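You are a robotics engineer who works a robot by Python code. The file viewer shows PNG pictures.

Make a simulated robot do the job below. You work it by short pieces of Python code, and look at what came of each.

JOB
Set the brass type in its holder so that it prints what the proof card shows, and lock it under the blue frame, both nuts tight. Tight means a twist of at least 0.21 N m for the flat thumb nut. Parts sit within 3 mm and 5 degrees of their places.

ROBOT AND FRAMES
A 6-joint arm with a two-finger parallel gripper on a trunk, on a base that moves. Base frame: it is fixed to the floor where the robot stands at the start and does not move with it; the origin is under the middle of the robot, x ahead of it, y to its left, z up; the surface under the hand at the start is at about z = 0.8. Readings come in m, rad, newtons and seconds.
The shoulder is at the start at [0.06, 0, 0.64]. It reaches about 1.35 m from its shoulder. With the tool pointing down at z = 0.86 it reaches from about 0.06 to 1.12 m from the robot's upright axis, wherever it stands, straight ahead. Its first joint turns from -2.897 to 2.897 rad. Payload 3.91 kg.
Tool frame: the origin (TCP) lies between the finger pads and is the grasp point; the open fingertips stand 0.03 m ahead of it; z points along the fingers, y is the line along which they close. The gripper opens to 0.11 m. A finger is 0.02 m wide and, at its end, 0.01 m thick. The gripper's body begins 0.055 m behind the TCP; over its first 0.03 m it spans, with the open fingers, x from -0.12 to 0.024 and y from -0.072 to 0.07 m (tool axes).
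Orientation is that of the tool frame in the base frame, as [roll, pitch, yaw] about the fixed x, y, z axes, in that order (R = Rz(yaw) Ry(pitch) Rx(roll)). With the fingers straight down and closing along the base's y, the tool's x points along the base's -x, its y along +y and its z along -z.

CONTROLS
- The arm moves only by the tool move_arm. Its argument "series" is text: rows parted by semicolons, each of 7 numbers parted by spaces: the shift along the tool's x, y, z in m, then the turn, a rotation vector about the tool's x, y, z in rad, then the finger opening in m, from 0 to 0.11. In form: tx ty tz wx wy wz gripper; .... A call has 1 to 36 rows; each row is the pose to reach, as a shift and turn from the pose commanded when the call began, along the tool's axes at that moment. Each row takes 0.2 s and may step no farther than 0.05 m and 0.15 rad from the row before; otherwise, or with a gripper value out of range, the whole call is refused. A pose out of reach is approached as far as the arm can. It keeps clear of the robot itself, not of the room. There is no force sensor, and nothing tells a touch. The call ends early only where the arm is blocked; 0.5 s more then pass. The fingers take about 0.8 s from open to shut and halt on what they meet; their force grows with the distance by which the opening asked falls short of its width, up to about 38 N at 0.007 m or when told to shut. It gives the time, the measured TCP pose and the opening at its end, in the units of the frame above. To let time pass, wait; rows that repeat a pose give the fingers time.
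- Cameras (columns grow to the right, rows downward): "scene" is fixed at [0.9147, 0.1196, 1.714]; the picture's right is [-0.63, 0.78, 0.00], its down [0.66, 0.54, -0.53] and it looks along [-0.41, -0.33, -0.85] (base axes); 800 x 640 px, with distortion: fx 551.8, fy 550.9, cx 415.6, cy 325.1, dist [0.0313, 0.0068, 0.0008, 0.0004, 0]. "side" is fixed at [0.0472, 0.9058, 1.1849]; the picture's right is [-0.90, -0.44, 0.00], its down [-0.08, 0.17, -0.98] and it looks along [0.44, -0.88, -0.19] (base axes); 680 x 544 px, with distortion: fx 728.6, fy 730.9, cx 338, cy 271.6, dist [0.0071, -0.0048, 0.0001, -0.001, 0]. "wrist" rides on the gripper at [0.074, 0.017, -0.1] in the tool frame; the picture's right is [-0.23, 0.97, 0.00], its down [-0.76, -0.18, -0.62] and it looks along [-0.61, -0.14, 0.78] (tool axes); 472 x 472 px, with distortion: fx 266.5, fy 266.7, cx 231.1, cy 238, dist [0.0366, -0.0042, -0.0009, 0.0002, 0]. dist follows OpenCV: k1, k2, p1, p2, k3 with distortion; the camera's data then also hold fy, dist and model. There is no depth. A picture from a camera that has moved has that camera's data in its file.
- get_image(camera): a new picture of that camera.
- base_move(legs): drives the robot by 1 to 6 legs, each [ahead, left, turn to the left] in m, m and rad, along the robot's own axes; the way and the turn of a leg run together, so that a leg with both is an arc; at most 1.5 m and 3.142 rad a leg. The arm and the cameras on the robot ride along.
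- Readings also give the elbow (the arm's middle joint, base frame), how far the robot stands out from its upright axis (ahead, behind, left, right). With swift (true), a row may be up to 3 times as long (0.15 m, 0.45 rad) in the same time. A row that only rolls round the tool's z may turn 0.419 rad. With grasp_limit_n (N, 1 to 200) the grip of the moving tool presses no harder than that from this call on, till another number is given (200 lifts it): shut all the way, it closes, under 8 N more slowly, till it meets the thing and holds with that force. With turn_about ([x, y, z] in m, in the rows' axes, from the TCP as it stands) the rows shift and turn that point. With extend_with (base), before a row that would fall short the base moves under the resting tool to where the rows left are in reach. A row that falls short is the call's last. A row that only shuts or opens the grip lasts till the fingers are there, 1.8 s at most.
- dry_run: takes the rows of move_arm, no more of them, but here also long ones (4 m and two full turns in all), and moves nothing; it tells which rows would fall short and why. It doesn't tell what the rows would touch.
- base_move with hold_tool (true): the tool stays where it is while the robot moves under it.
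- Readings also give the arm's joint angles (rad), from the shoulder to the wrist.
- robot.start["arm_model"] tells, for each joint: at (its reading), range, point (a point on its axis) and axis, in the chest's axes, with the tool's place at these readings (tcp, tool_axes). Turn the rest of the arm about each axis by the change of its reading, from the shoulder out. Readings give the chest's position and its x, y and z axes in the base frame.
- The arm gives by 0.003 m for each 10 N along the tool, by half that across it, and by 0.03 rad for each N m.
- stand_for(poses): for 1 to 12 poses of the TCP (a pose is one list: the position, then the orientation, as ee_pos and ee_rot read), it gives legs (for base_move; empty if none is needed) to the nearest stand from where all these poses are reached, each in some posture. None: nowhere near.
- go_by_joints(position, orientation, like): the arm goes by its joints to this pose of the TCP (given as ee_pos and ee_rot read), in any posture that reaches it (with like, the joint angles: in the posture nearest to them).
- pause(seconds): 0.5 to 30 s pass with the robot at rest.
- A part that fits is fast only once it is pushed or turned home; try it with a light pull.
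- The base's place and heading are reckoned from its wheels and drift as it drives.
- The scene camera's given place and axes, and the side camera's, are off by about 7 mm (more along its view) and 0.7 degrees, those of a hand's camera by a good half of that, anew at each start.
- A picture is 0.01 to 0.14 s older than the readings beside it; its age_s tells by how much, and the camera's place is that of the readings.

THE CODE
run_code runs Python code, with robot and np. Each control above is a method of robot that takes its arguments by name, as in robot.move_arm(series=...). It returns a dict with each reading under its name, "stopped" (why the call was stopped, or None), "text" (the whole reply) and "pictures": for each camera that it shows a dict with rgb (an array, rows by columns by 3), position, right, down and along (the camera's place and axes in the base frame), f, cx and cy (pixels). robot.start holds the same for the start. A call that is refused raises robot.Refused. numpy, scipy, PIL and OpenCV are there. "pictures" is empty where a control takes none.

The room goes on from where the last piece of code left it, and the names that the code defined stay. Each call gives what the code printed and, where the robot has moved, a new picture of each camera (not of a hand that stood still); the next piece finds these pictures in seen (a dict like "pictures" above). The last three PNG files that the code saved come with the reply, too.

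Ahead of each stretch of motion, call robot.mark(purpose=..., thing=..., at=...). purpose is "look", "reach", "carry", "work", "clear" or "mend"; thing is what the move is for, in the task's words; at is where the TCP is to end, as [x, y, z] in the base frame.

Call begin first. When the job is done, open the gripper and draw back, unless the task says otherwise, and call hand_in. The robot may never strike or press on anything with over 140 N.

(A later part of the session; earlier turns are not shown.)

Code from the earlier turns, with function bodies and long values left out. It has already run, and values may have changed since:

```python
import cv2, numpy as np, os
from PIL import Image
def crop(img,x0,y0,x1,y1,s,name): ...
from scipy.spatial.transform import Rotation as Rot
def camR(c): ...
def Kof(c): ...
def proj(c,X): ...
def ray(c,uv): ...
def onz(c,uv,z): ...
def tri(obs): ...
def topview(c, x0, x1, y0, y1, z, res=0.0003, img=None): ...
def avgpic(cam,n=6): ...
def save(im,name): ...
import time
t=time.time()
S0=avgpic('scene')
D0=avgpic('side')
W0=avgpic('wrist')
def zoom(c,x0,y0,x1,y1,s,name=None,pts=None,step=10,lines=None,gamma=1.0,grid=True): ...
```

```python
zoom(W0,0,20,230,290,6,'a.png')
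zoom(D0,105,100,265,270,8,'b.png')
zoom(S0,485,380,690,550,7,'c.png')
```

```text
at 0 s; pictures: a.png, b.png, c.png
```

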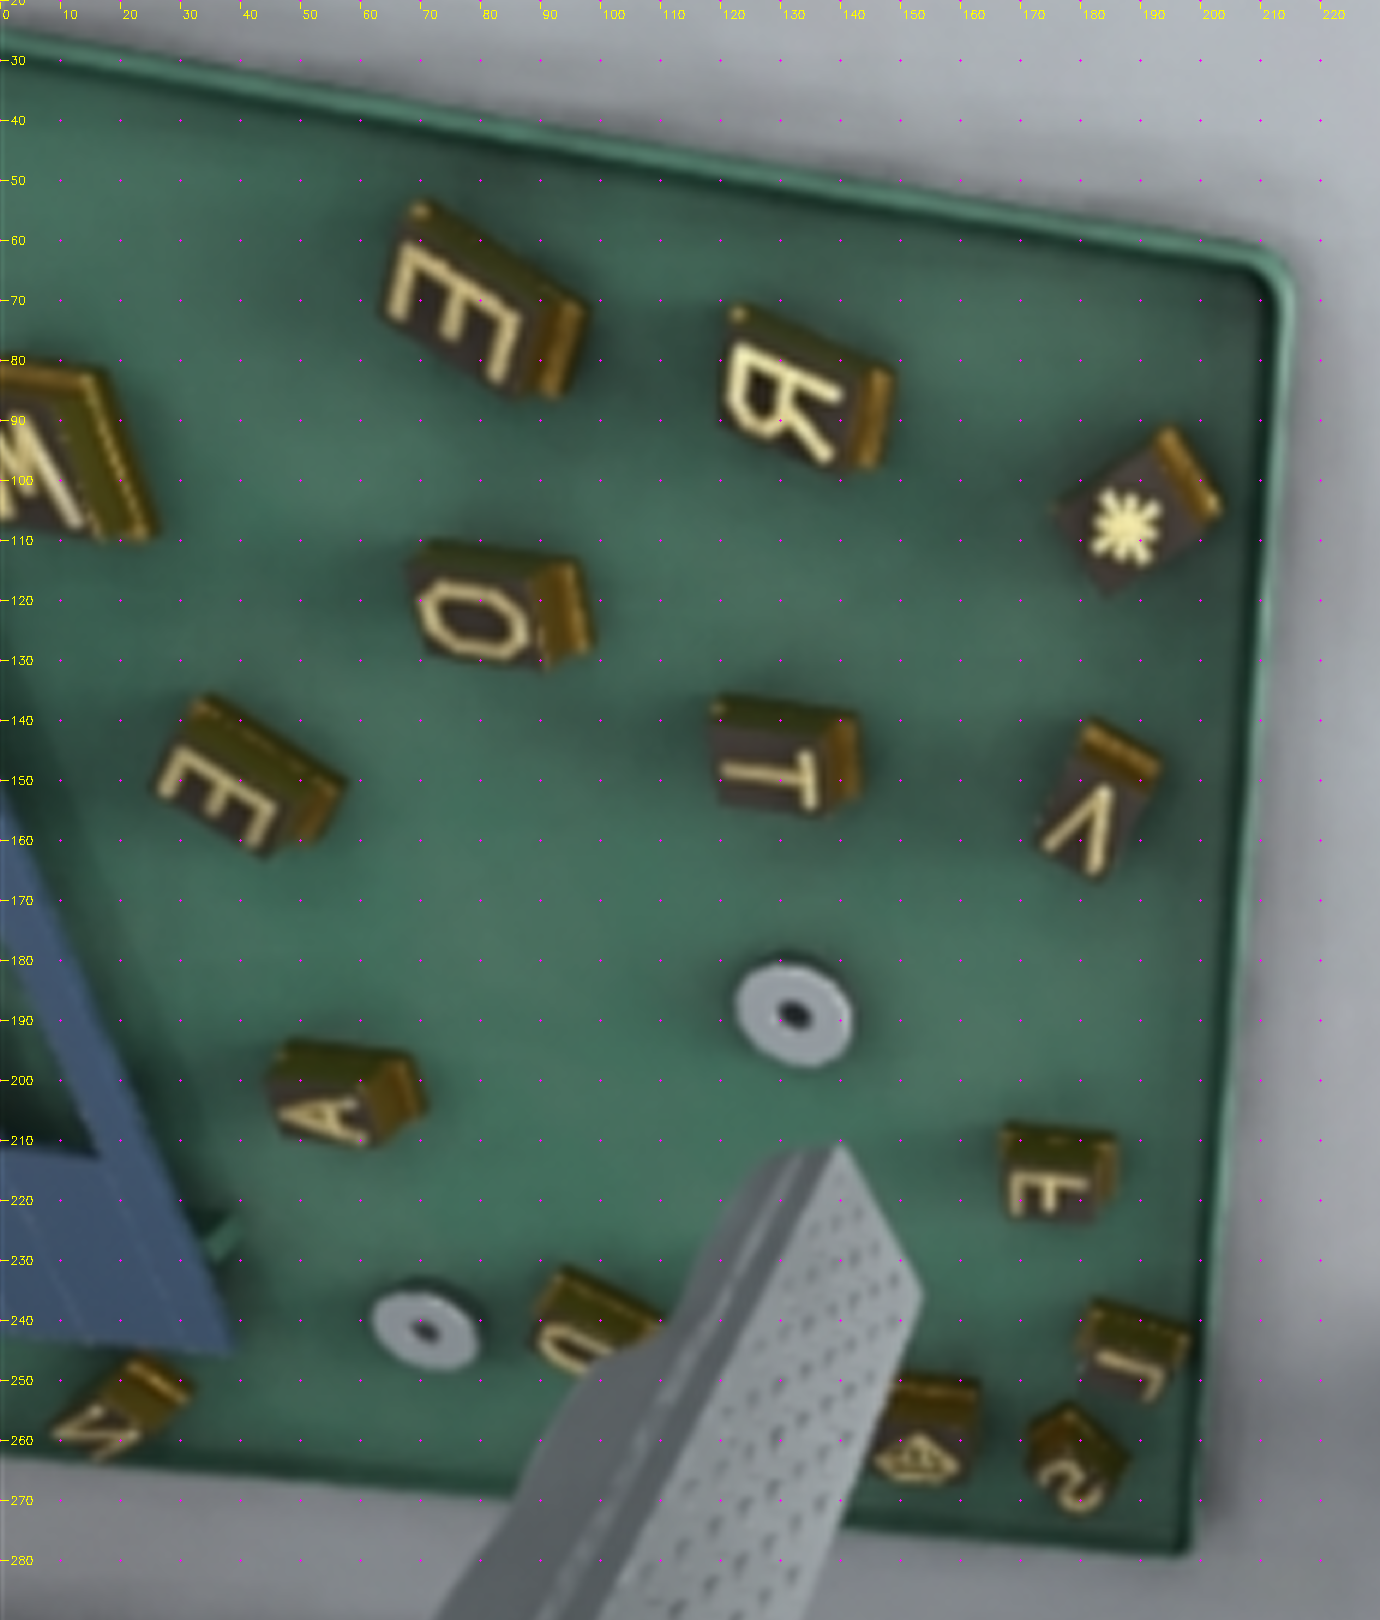

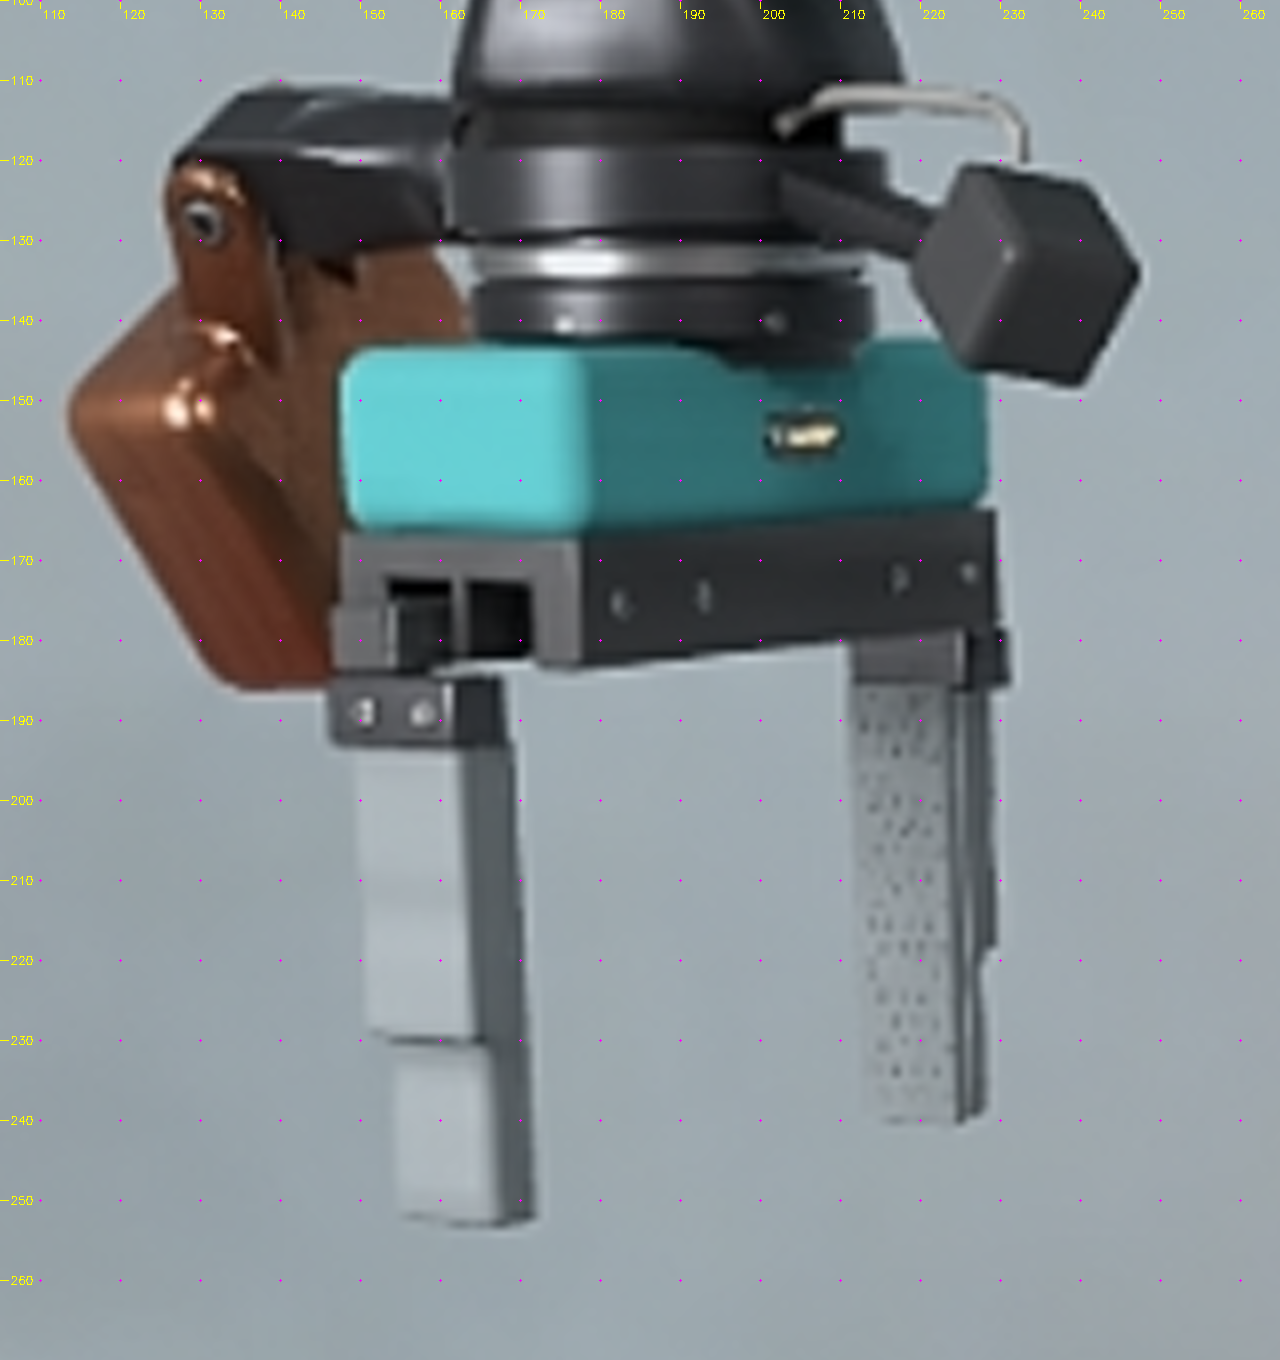

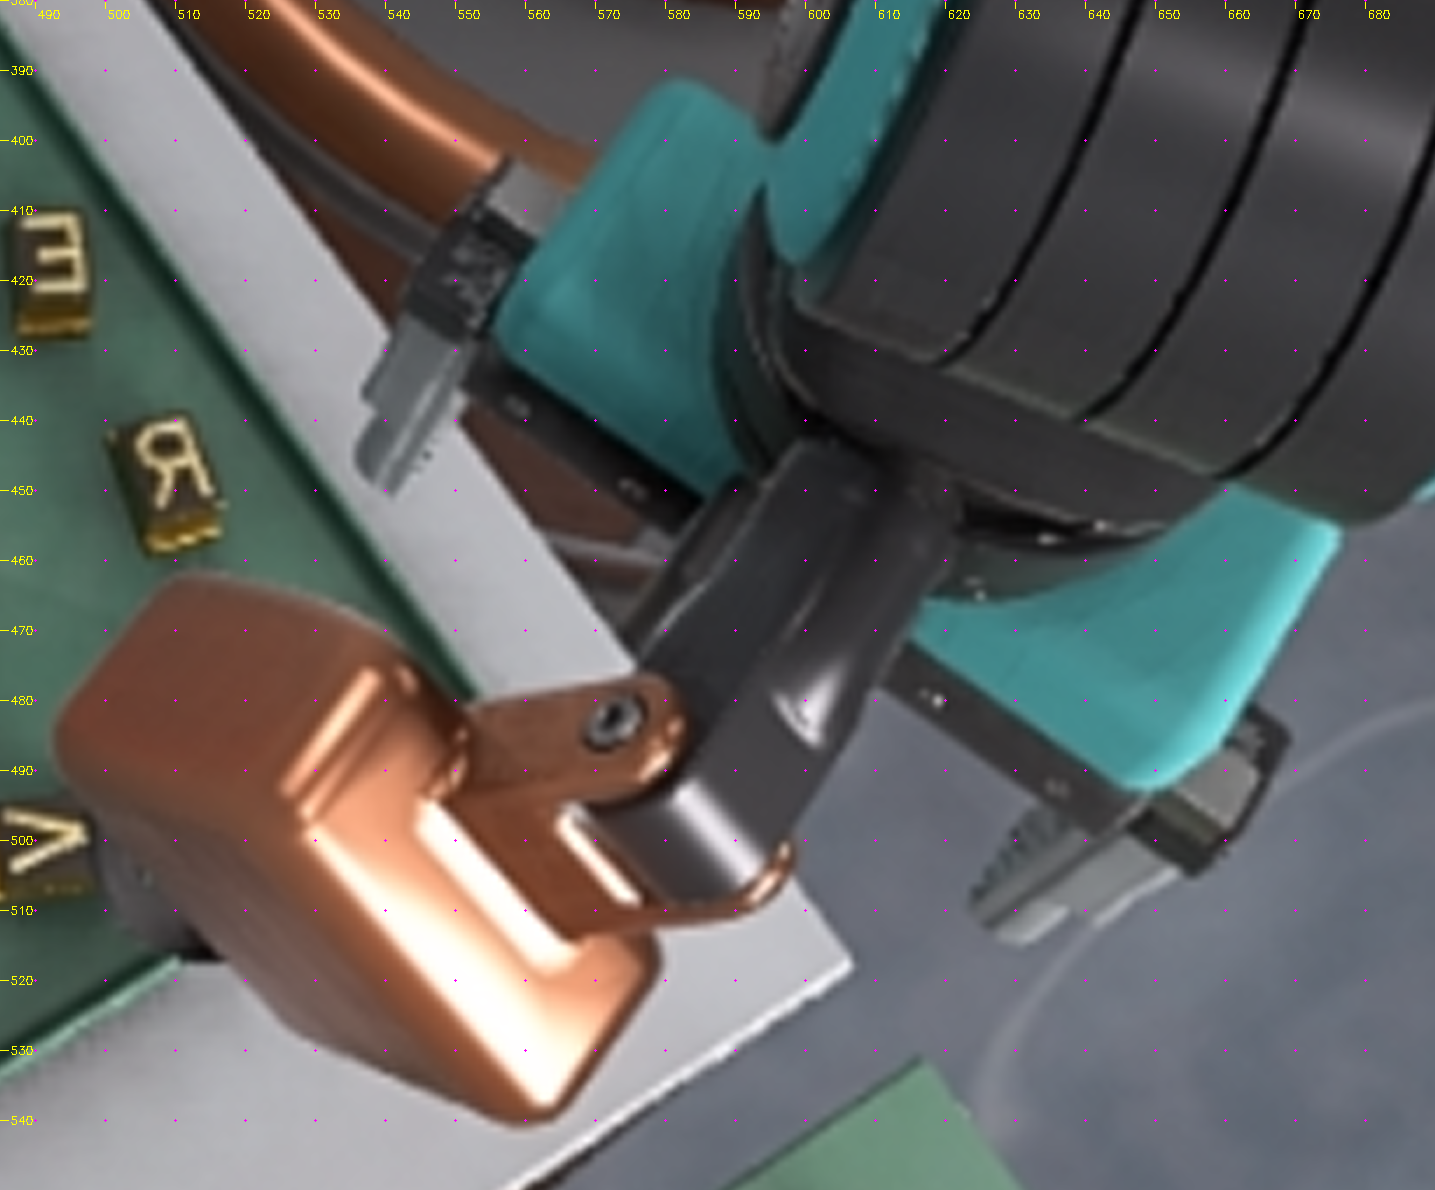

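```python
def Tof(r): 
    return np.array(r['ee_pos'],float), Rot.from_euler('xyz',r['ee_rot']).as_matrix()
p0,R0=Tof(robot.start)
print(robot.start['ee_pos'],robot.start['ee_rot'])
r=robot.get_image(camera='wrist'); print(r.keys(), r['text'])
WM_p=R0.T@(W0['position']-p0); WM_R=camR(W0)@R0
print(WM_p,WM_R)
tips=np.array([[sx*0.01,sy*0.055,0.03] for sy in(-1,1) for sx in (1,-1)])
tw=p0+tips@R0.T
print(proj(W0,tw)); print(proj(D0,tw)); print(proj(S0,tw))
zoom(W0,260,10,472,300,6,'a.png',pts=proj(W0,tw))
zoom(W0,0,190,200,400,6,'b.png',pts=proj(W0,tw))
zoom(D0,140,200,280,480,5,'c.png',pts=proj(D0,tw))
```

```text
[0.6352, 0.1514, 1.0676] [3.14, -0.002, -3.141]
dict_keys(['stopped', 'text', 'taken', 'pictures']) taken
[ 0.07259077  0.01720271 -0.10032775] [[-0.22577753  0.97416537  0.00139995]
 [-0.76074804 -0.17545676 -0.62480298]
 [-0.60847975 -0.14220337  0.78075911]]
[[131.06568993 200.17428187]
 [146.20934168 228.19431285]
 [333.37698375 156.99671387]
 [332.92739641 191.76244439]]
[[221.55409934 240.12439   ]
 [209.49681595 239.18893794]
 [169.15308423 251.9461819 ]
 [156.29688725 250.79694428]]
[[545.68788139 445.06954218]
 [537.15310292 457.04705233]
 [625.07751419 501.60499938]
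 [617.02319007 515.02821886]]
at 0 s; pictures: a.png, b.png, c.png
```

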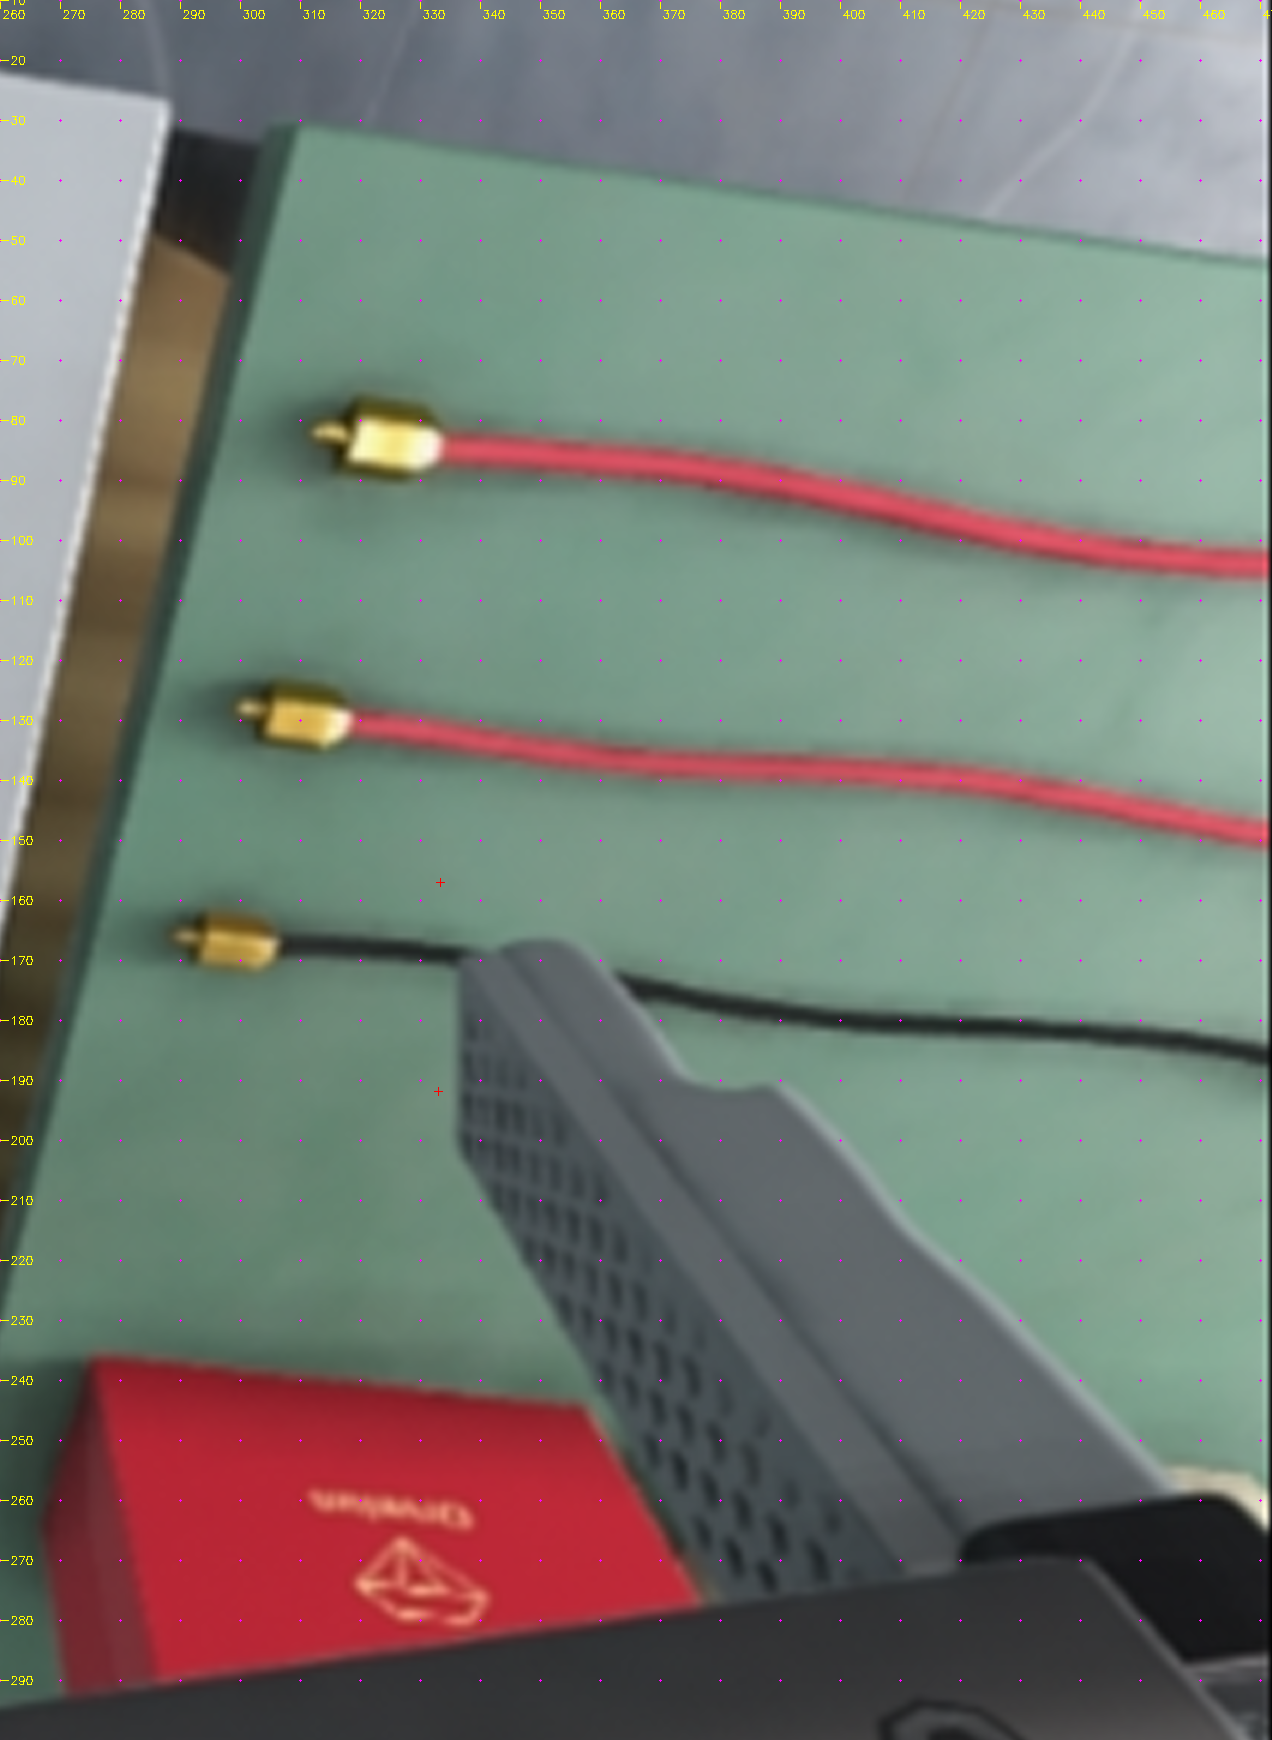

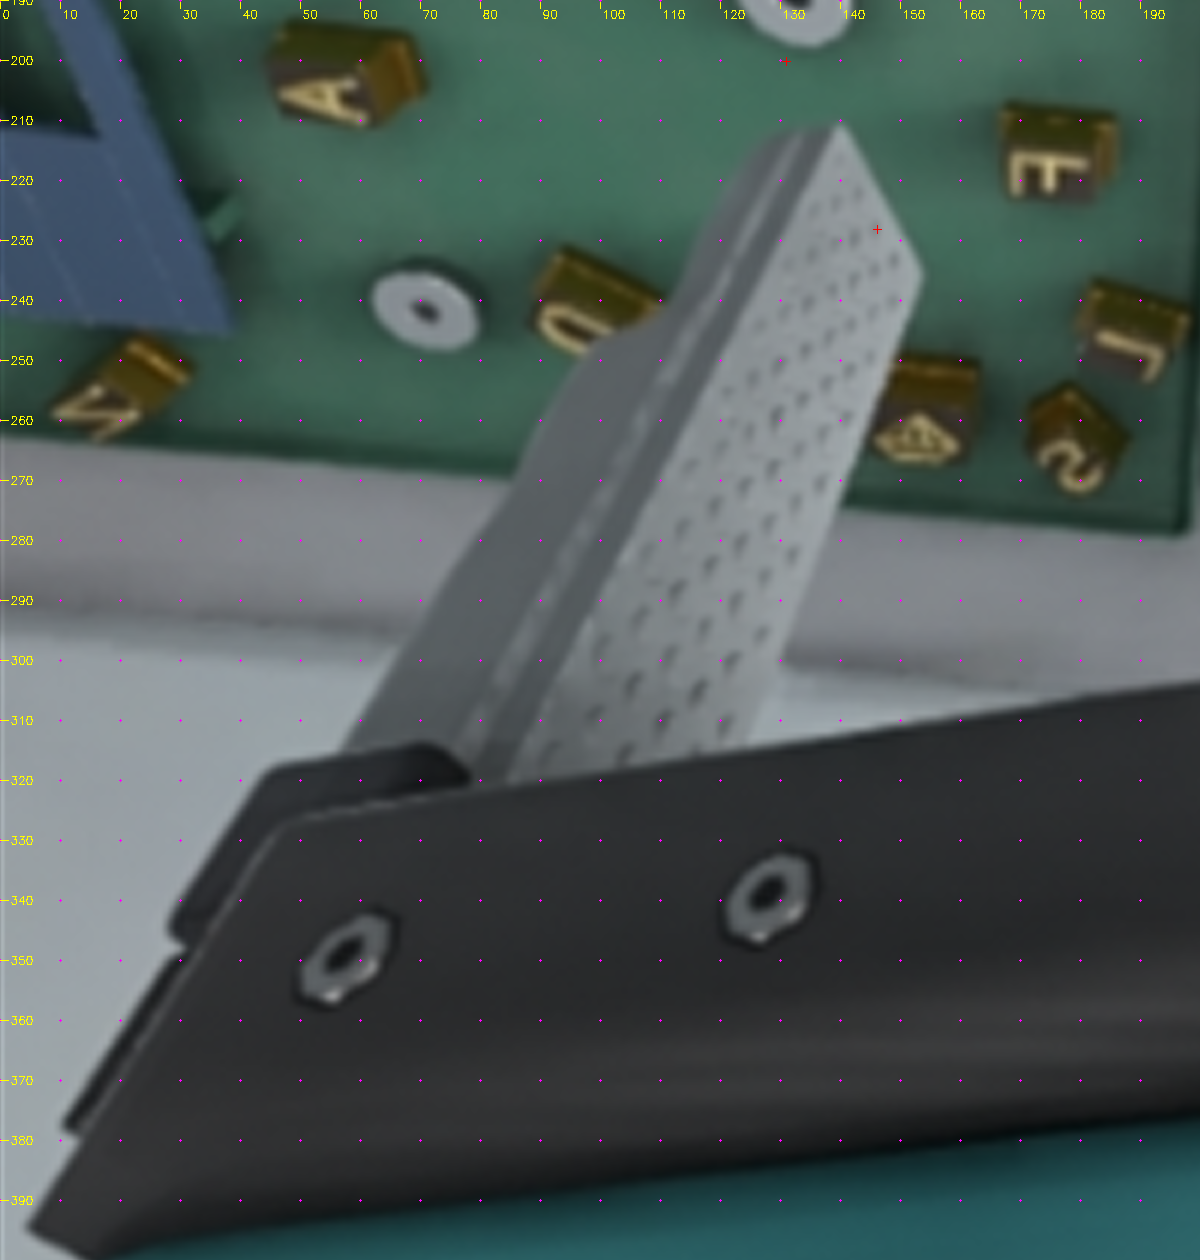

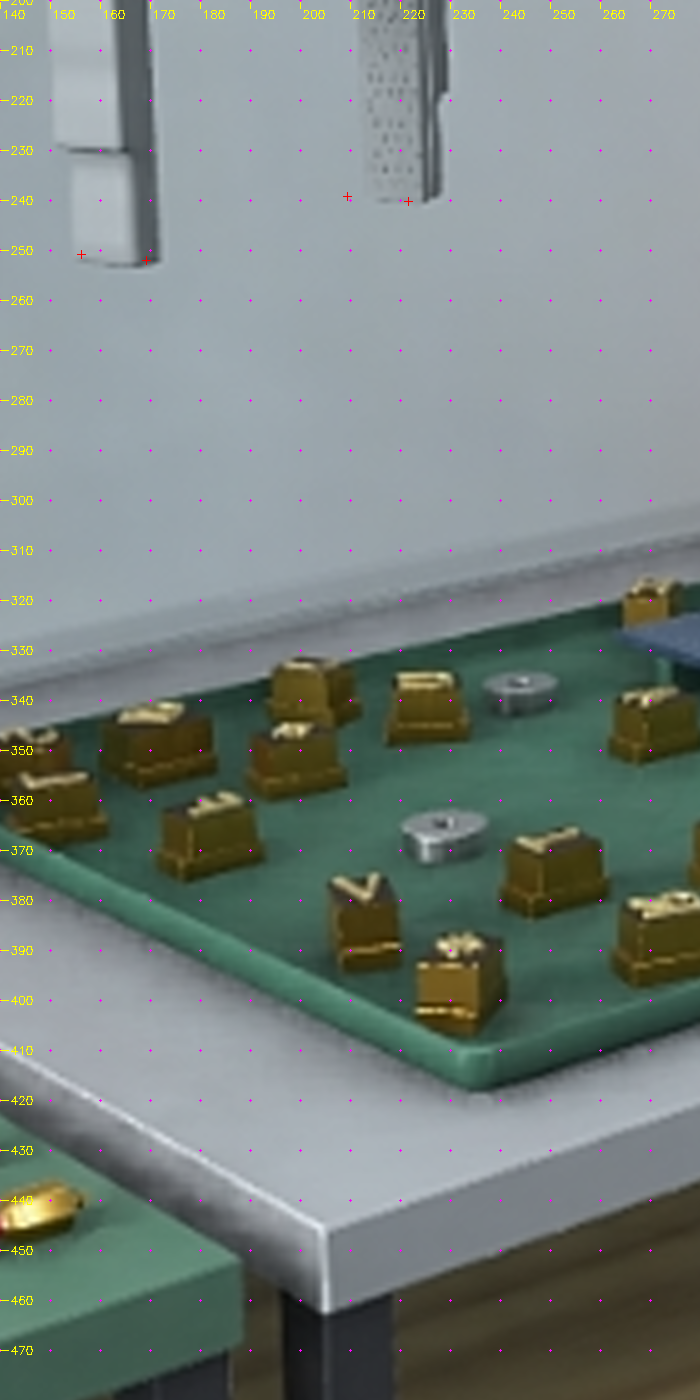

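```python
from scipy.optimize import least_squares
def adj(c,d):
    o=dict(c); R=camR(c)@Rot.from_rotvec(d[3:6]).as_matrix().T
    o['position']=np.asarray(c['position'])+d[:3]; o['right'],o['down'],o['along']=R
    return o
F={
'nutA':dict(S=(336.3,457.2),D=(244.0,336.3),W=(70.8,241.8)),
'nutB':dict(S=(432.5,481.5),D=(228.6,364.6),W=(132.3,189.0)),
'star1':dict(S=(384.6,508.4),D=(198.5,346.0)),
'star2':dict(D=(232,388.7),W=(187.6,107.7)),
'O':dict(S=(463,426.7),D=(288,363.5),W=(79,123.2)),
'fhF':dict(S=(310.3,397.3),D=(295,321)),
'fhN':dict(S=(415,344.3),D=(372.8,344)),
'fcNL':dict(S=(440.5,369.5),D=(351.5,354.3)),
'fcFL':dict(S=(319.3,433),D=(262.5,326.5),W=(38.8,245.5)),
'fcNR':dict(S=(404.3,315),D=(406.5,338.7)),
'hFL':dict(S=(341.5,285.3),D=(420.5,319.5)),
'hNL':dict(S=(404,253.5),D=(483.5,334.5)),
'hNR':dict(S=(345,180.3),D=(551,310.5)),
'studR':dict(S=(319.5,196),D=(515,299.7)),
'studL':dict(S=(368.8,260),D=(457,318)),
'tabc':dict(S=(607,518),D=(205.3,445.7),W=(288.5,26.7)),
'gtab':dict(S=(617,530.7),D=(188.5,453),W=(309.7,30.7)),
'Vtip':dict(S=(497,499.3),D=(213.2,379.5),W=(184.3,151.7)),
'Tfoot':dict(S=(466.3,457),W=(121,147.7)),
'pk1':dict(S=(323.8,225.3),D=(483.3,310)),
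'pk2':dict(S=(335,207.8),D=(509,311)),
'pk2b':dict(S=(352,252.7),D=(463.5,319)),
'pk3b':dict(S=(368.3,240.7),D=(485,322)),
}
tipobs=dict(W=[(140,210.5),(154,236),(336.3,169.5),(336.3,202)],D=[(224.5,240.3),(213,239.8),(172,252.3),None],S=[None,(540.5,451),None,(623.5,510)])
base0=dict(S=S0,D=D0,W=W0)
names=list(F)
X0=np.array([tri([(base0[k],v) for k,v in F[n].items()])[0] for n in names])
def res(x,verbose=False):
    cams={k:adj(base0[k],x[6*i:6*i+6]) for i,k in enumerate('SDW')}
    hw,tz=x[18],x[19]
    X=x[20:].reshape(-1,3); r=[]
    for n,p in zip(names,X):
        for k,v in F[n].items():
            e=proj(cams[k],p)[0]-v; r+=list(e/0.5)
            if verbose: print(n,k,e.round(1),p.round(4))
    tp=np.array([[sx*hw,sy*0.055,tz] for sy in(-1,1) for sx in (1,-1)])@R0.T+p0
    for k,L in tipobs.items():
        for p,v in zip(tp,L):
            if v is not None:
                e=proj(cams[k],p)[0]-v; r+=list(e/(0.7 if k!='S' else 1.5))
                if verbose: print('tip',k,e.round(1))
    r+=list(x[0:3]/0.007)+list(x[3:6]/0.009)+list(x[6:9]/0.007)+list(x[9:12]/0.009)+list(x[12:15]/0.004)+list(x[15:18]/0.005)
    r+=[(hw-0.01)/0.001,(tz-0.03)/0.001]
    Z=dict(zip(names,X[:,2]))
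    for g in [('nutA','nutB'),('star1','star2','O','Vtip','Tfoot'),('fhF','fhN','fcNL','fcFL','fcNR'),('hFL','hNL','hNR','pk1','pk2','pk2b','pk3b'),('studR','studL')]:
        z=np.array([Z[a] for a in g]); r+=list((z-z.mean())/0.0005)
    return np.array(r)
sol=least_squares(res,np.r_[np.zeros(18),0.01,0.03,X0.ravel()],loss='soft_l1')
res(sol.x,True); print(sol.x[:18].reshape(3,6).round(4),sol.x[18:20])
```

```text
nutA S [0.1 0.1] [ 0.7764 -0.1666  0.8152]
nutA D [-0.  0.] [ 0.7764 -0.1666  0.8152]
nutA W [-0.1  0. ] [ 0.7764 -0.1666  0.8152]
nutB S [0.1 0. ] [ 0.7072 -0.0195  0.8152]
nutB D [0.3 0.1] [ 0.7072 -0.0195  0.8152]
nutB W [0.1 0.2] [ 0.7072 -0.0195  0.8152]
star1 S [ 0. -0.] [ 0.7892 -0.0492  0.8273]
star1 D [-0.1 -0.1] [ 0.7892 -0.0492  0.8273]
star2 D [0.3 0.3] [0.6188 0.0986 0.8275]
star2 W [0.1 0.2] [0.6188 0.0986 0.8275]
O S [-0.   0.2] [ 0.6064 -0.035   0.8273]
O D [ 0.  -0.1] [ 0.6064 -0.035   0.8273]
O W [-0.1 -0.1] [ 0.6064 -0.035   0.8273]
fhF S [-0.1  0.1] [ 0.7296 -0.2724  0.8238]
fhF D [0.1 0.2] [ 0.7296 -0.2724  0.8238]
fhN S [-0.1  0.3] [ 0.5337 -0.199   0.8238]
fhN D [0.2 0.2] [ 0.5337 -0.199   0.8238]
fcNL S [ 0.1 -0.5] [ 0.5433 -0.1317  0.8236]
fcNL D [-0.3 -0. ] [ 0.5433 -0.1317  0.8236]
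fcFL S [-0.   0.4] [ 0.7662 -0.2142  0.8236]
fcFL D [ 0.1 -0.2] [ 0.7662 -0.2142  0.8236]
fcFL W [-0.1 -0.2] [ 0.7662 -0.2142  0.8236]
fcNR S [ 0.1 -0.6] [ 0.4954 -0.2563  0.8235]
fcNR D [-0.4 -0. ] [ 0.4954 -0.2563  0.8235]
hFL S [-0.  -0.2] [ 0.5203 -0.3969  0.8214]
hFL D [-0.1  0.3] [ 0.5203 -0.3969  0.8214]
hNL S [-0.   0.4] [ 0.3825 -0.3524  0.8213]
hNL D [ 0.2 -0.3] [ 0.3825 -0.3524  0.8213]
hNR S [-0.   0.4] [ 0.3065 -0.5885  0.8213]
hNR D [ 0.2 -0.4] [ 0.3065 -0.5885  0.8213]
studR S [ 0.1 -0.7] [ 0.3824 -0.59    0.8344]
studR D [-0.4  0.2] [ 0.3824 -0.59    0.8344]
studL S [ 0.  -0.6] [ 0.4456 -0.3906  0.8344]
studL D [-0.4  0.3] [ 0.4456 -0.3906  0.8344]
tabc S [-0.  -0.6] [0.5739 0.2236 0.8027]
tabc D [-0.3  0.1] [0.5739 0.2236 0.8027]
tabc W [0. 0.] [0.5739 0.2236 0.8027]
gtab S [-0.3  0.8] [0.5823 0.2455 0.8009]
gtab D [-0.  -0.2] [0.5823 0.2455 0.8009]
gtab W [-0.1 -0.4] [0.5823 0.2455 0.8009]
Vtip S [ 0.3 -0.2] [0.6673 0.077  0.8272]
Vtip D [-0. -0.] [0.6673 0.077  0.8272]
Vtip W [-0.   0.3] [0.6673 0.077  0.8272]
Tfoot S [-0.1 -0. ] [ 6.443e-01 -1.000e-04  8.274e-01]
Tfoot W [ 0. -0.] [ 6.443e-01 -1.000e-04  8.274e-01]
pk1 S [-0.   0.5] [ 0.432  -0.5318  0.8213]
pk1 D [ 0.3 -0.5] [ 0.432  -0.5318  0.8213]
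pk2 S [-0.1  1.2] [ 0.3823 -0.5468  0.8213]
pk2 D [ 0.5 -0.5] [ 0.3823 -0.5468  0.8213]
pk2b S [ 0.  -0.4] [ 0.4465 -0.4372  0.8214]
pk2b D [-0.3  0.3] [ 0.4465 -0.4372  0.8214]
pk3b S [-0.  -0.2] [ 0.4023 -0.4324  0.8215]
pk3b D [-0.2  0.4] [ 0.4023 -0.4324  0.8215]
tip W [ 0.2 -0.3]
tip W [-0.   0.1]
tip W [0.2 0.3]
tip W [-0.3 -0.2]
tip D [ 0.2 -0. ]
tip D [-0.2 -0.4]
tip D [ 0.4 -0. ]
tip S [1.  0.6]
tip S [-1.2  0.3]
[[ 0.0021  0.0011 -0.0101 -0.0005 -0.0036  0.0056]
 [ 0.0037 -0.0012  0.001   0.0018 -0.0006  0.0018]
 [-0.007  -0.0008  0.0005 -0.0053  0.002  -0.0025]] [0.00977496 0.02993712]
at 0 s; pictures: none, as the robot has not moved
```

```python
dS,dD,dW=sol.x[:6].copy(),sol.x[6:12].copy(),sol.x[12:18].copy()
S=adj(S0,dS);D=adj(D0,dD);W=adj(W0,dW)
PT=dict(zip(names,sol.x[20:].reshape(-1,3)))
def tview(c,ctr,ang,hu,hv,z,res=0.0002,img=None,step=0.01,grid=True,polys=None,gamma=1.0):
    # u (picture up) = direction ang ; v (picture left)
    u=np.array([np.cos(ang),np.sin(ang)]);v=np.array([-u[1],u[0]])
    us=np.arange(hu,-hu,-res); vs=np.arange(hv,-hv,-res)
    VV,UU=np.meshgrid(vs,us)
    XY=np.asarray(ctr)[:2]+UU.ravel()[:,None]*u+VV.ravel()[:,None]*v
    uv=proj(c,np.c_[XY,np.full(len(XY),z)]).astype(np.float32)
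    im=c['rgb'] if img is None else img
    o=cv2.remap(im,uv[:,0].reshape(UU.shape),uv[:,1].reshape(UU.shape),cv2.INTER_CUBIC)
    if gamma!=1: o=(255*(o/255.)**gamma).astype(np.uint8)
    if grid:
        for a in np.arange(-int(hu/step),int(hu/step)+1)*step:
            Y=int(round((hu-a)/res)); cv2.putText(o,'%d'%round(a*1000),(2,Y+4),0,0.38,(255,255,0),1)
            for b in np.arange(-int(hv/step),int(hv/step)+1)*step:
                cv2.circle(o,(int(round((hv-b)/res)),Y),1,(255,0,255),-1)
        for b in np.arange(-int(hv/step),int(hv/step)+1)*step:
            cv2.putText(o,'%d'%round(b*1000),(int(round((hv-b)/res))-8,12),0,0.38,(255,255,0),1)
    if polys is not None:
        for pl in polys:
            q=np.asarray(pl)[:,:2]-np.asarray(ctr)[:2]
            p=np.c_[(hv-q@v)/res,(hu-q@u)/res]
            cv2.polylines(o,[(p*16).round().astype(np.int32)],True,(0,255,255),1,cv2.LINE_AA,4)
    return o
hc=(PT['studR']+PT['studL'])/2; dv=PT['studL']-PT['studR']; hang=np.arctan2(dv[1],dv[0])-np.pi/2
print(hc,np.linalg.norm(dv),np.degrees(hang))
fc=(PT['fhF']+PT['fhN'])/2; dv=PT['fhF']-PT['fhN']; fang=np.arctan2(dv[1],dv[0])-np.pi/2
print(fc,np.linalg.norm(dv),np.degrees(fang))
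save(tview(S,hc,hang,0.085,0.135,0.8213),'a.png')
save(tview(S,fc,fang,0.085,0.135,0.8237),'b.png')
save(tview(S,[0.68,-0.06],np.radians(-20.5),0.22,0.25,0.8273,0.00035,step=0.02),'c.png')
```

```text
[ 0.41400701 -0.4903084   0.83438344] 0.2092448194520435 -17.570942124883956
[ 0.63167172 -0.2356763   0.82379033] 0.209141814135571 -110.53696097976989
at 0 s; pictures: a.png, b.png, c.png
```

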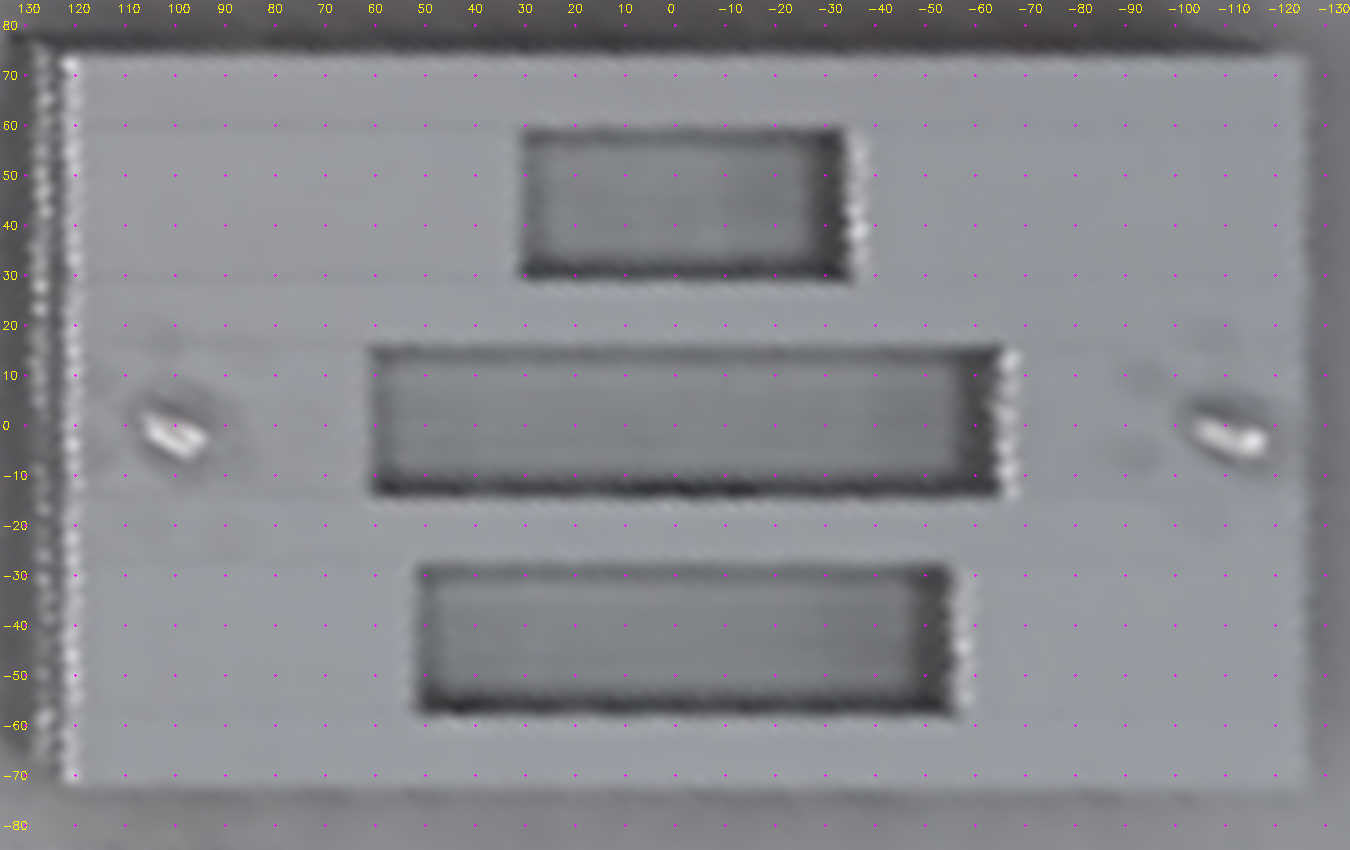

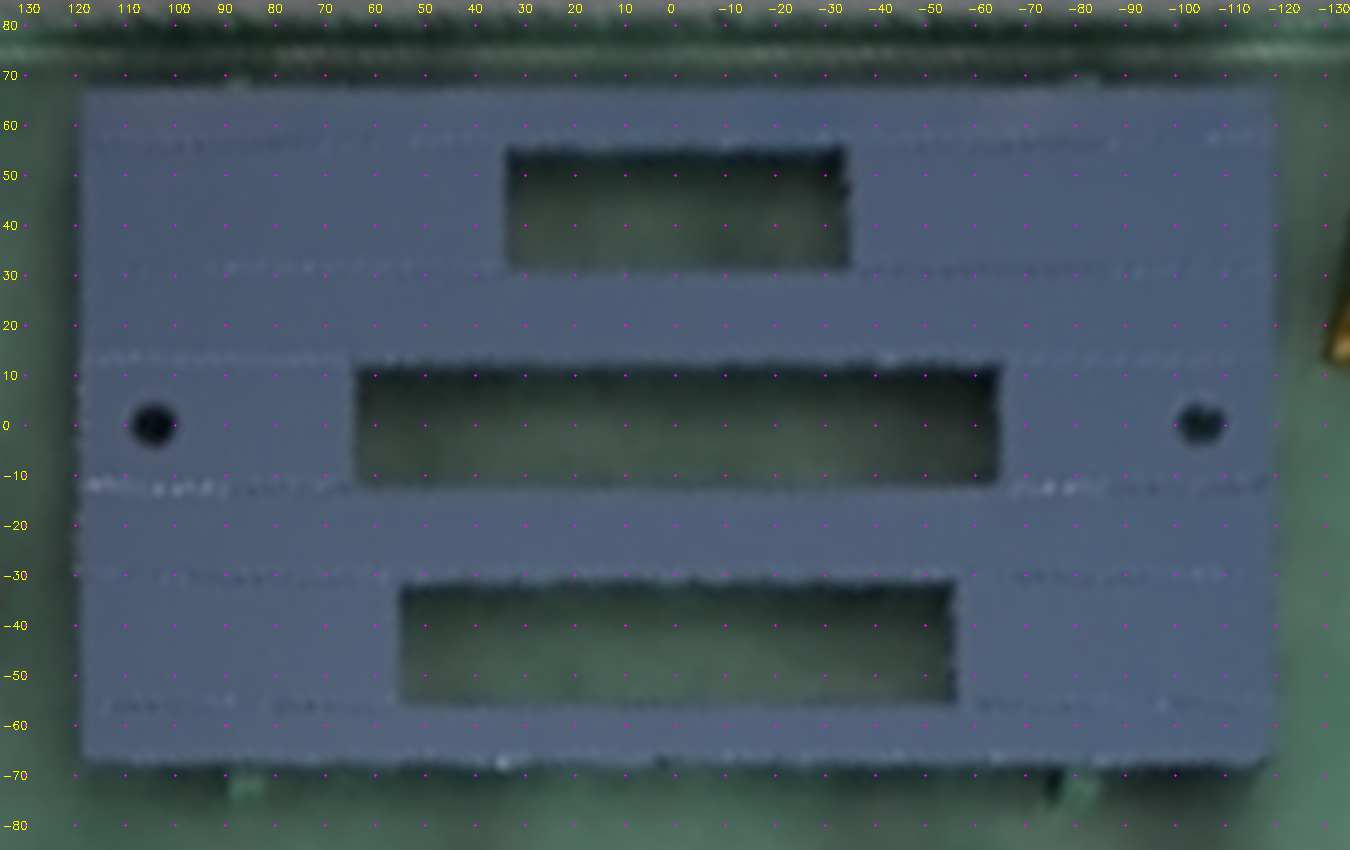

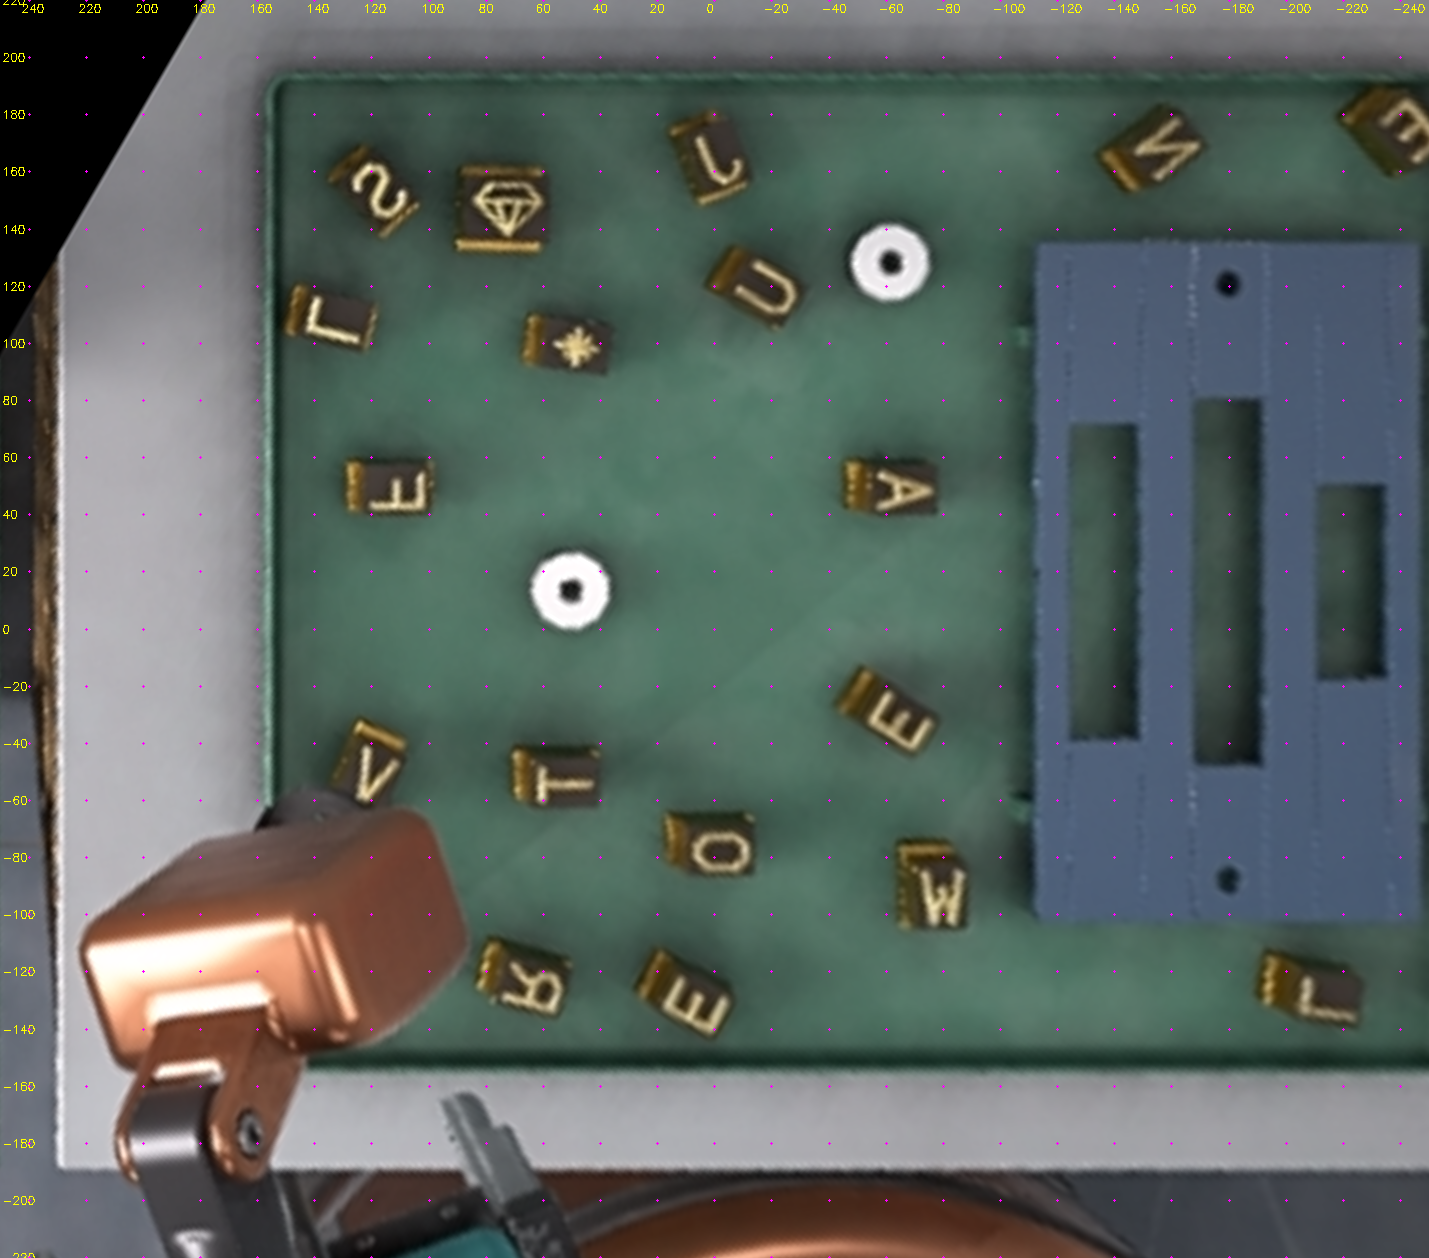

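```python
zoom(S0,90,100,360,400,4.5,'a.png')
zoom(D0,280,150,640,360,4,'b.png')
TA=np.radians(-20.5); TU=np.array([np.cos(TA),np.sin(TA),0]);TV=np.array([-np.sin(TA),np.cos(TA),0]);TO=np.array([0.68,-0.06,0])
def tuv(X): X=np.atleast_2d(X)-TO; return np.c_[X@TU,X@TV,X[:,2]].round(4)
save(tview(S,TO-0.25*TV,TA,0.32,0.55,0.8027,0.0007,step=0.05),'c.png')
for n,s,d in [('cardTL',(191.5,289),(313.5,190)),('cardTR',(113,120),(442,180.5)),('cardBL',(314.5,333.5),(364,324)),('cardBR',(236,195),(487.5,292))]:
    X,e=tri([(S,s),(D,d)]); print(n,X.round(4),tuv(X),e)
print('holder',tuv(hc),'frame',tuv(fc),'shoulder',tuv([0.06,0,0.64]))
```

```text
cardTL [ 0.7667 -0.4167  1.0616] [[ 0.2061 -0.3038  1.0616]] [array([ 0.1, -1. ]), array([-0.6,  0.4])]
cardTR [ 0.6214 -0.8093  1.061 ] [[ 0.2075 -0.7223  1.061 ]] [array([ 0.1, -0.4]), array([-0.3,  0.2])]
cardBL [ 0.6277 -0.3673  0.8071] [[ 0.0587 -0.3062  0.8071]] [array([ 0. , -0.2]), array([-0.2,  0.1])]
cardBR [ 0.4835 -0.7549  0.8081] [[ 0.0593 -0.7197  0.8081]] [array([0. , 0.1]), array([-0. , -0.1])]
holder [[-0.0985 -0.4962  0.8344]] frame [[ 0.0163 -0.1815  0.8238]] shoulder [[-0.6017 -0.1609  0.64  ]]
at 0 s; pictures: a.png, b.png, c.png
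```

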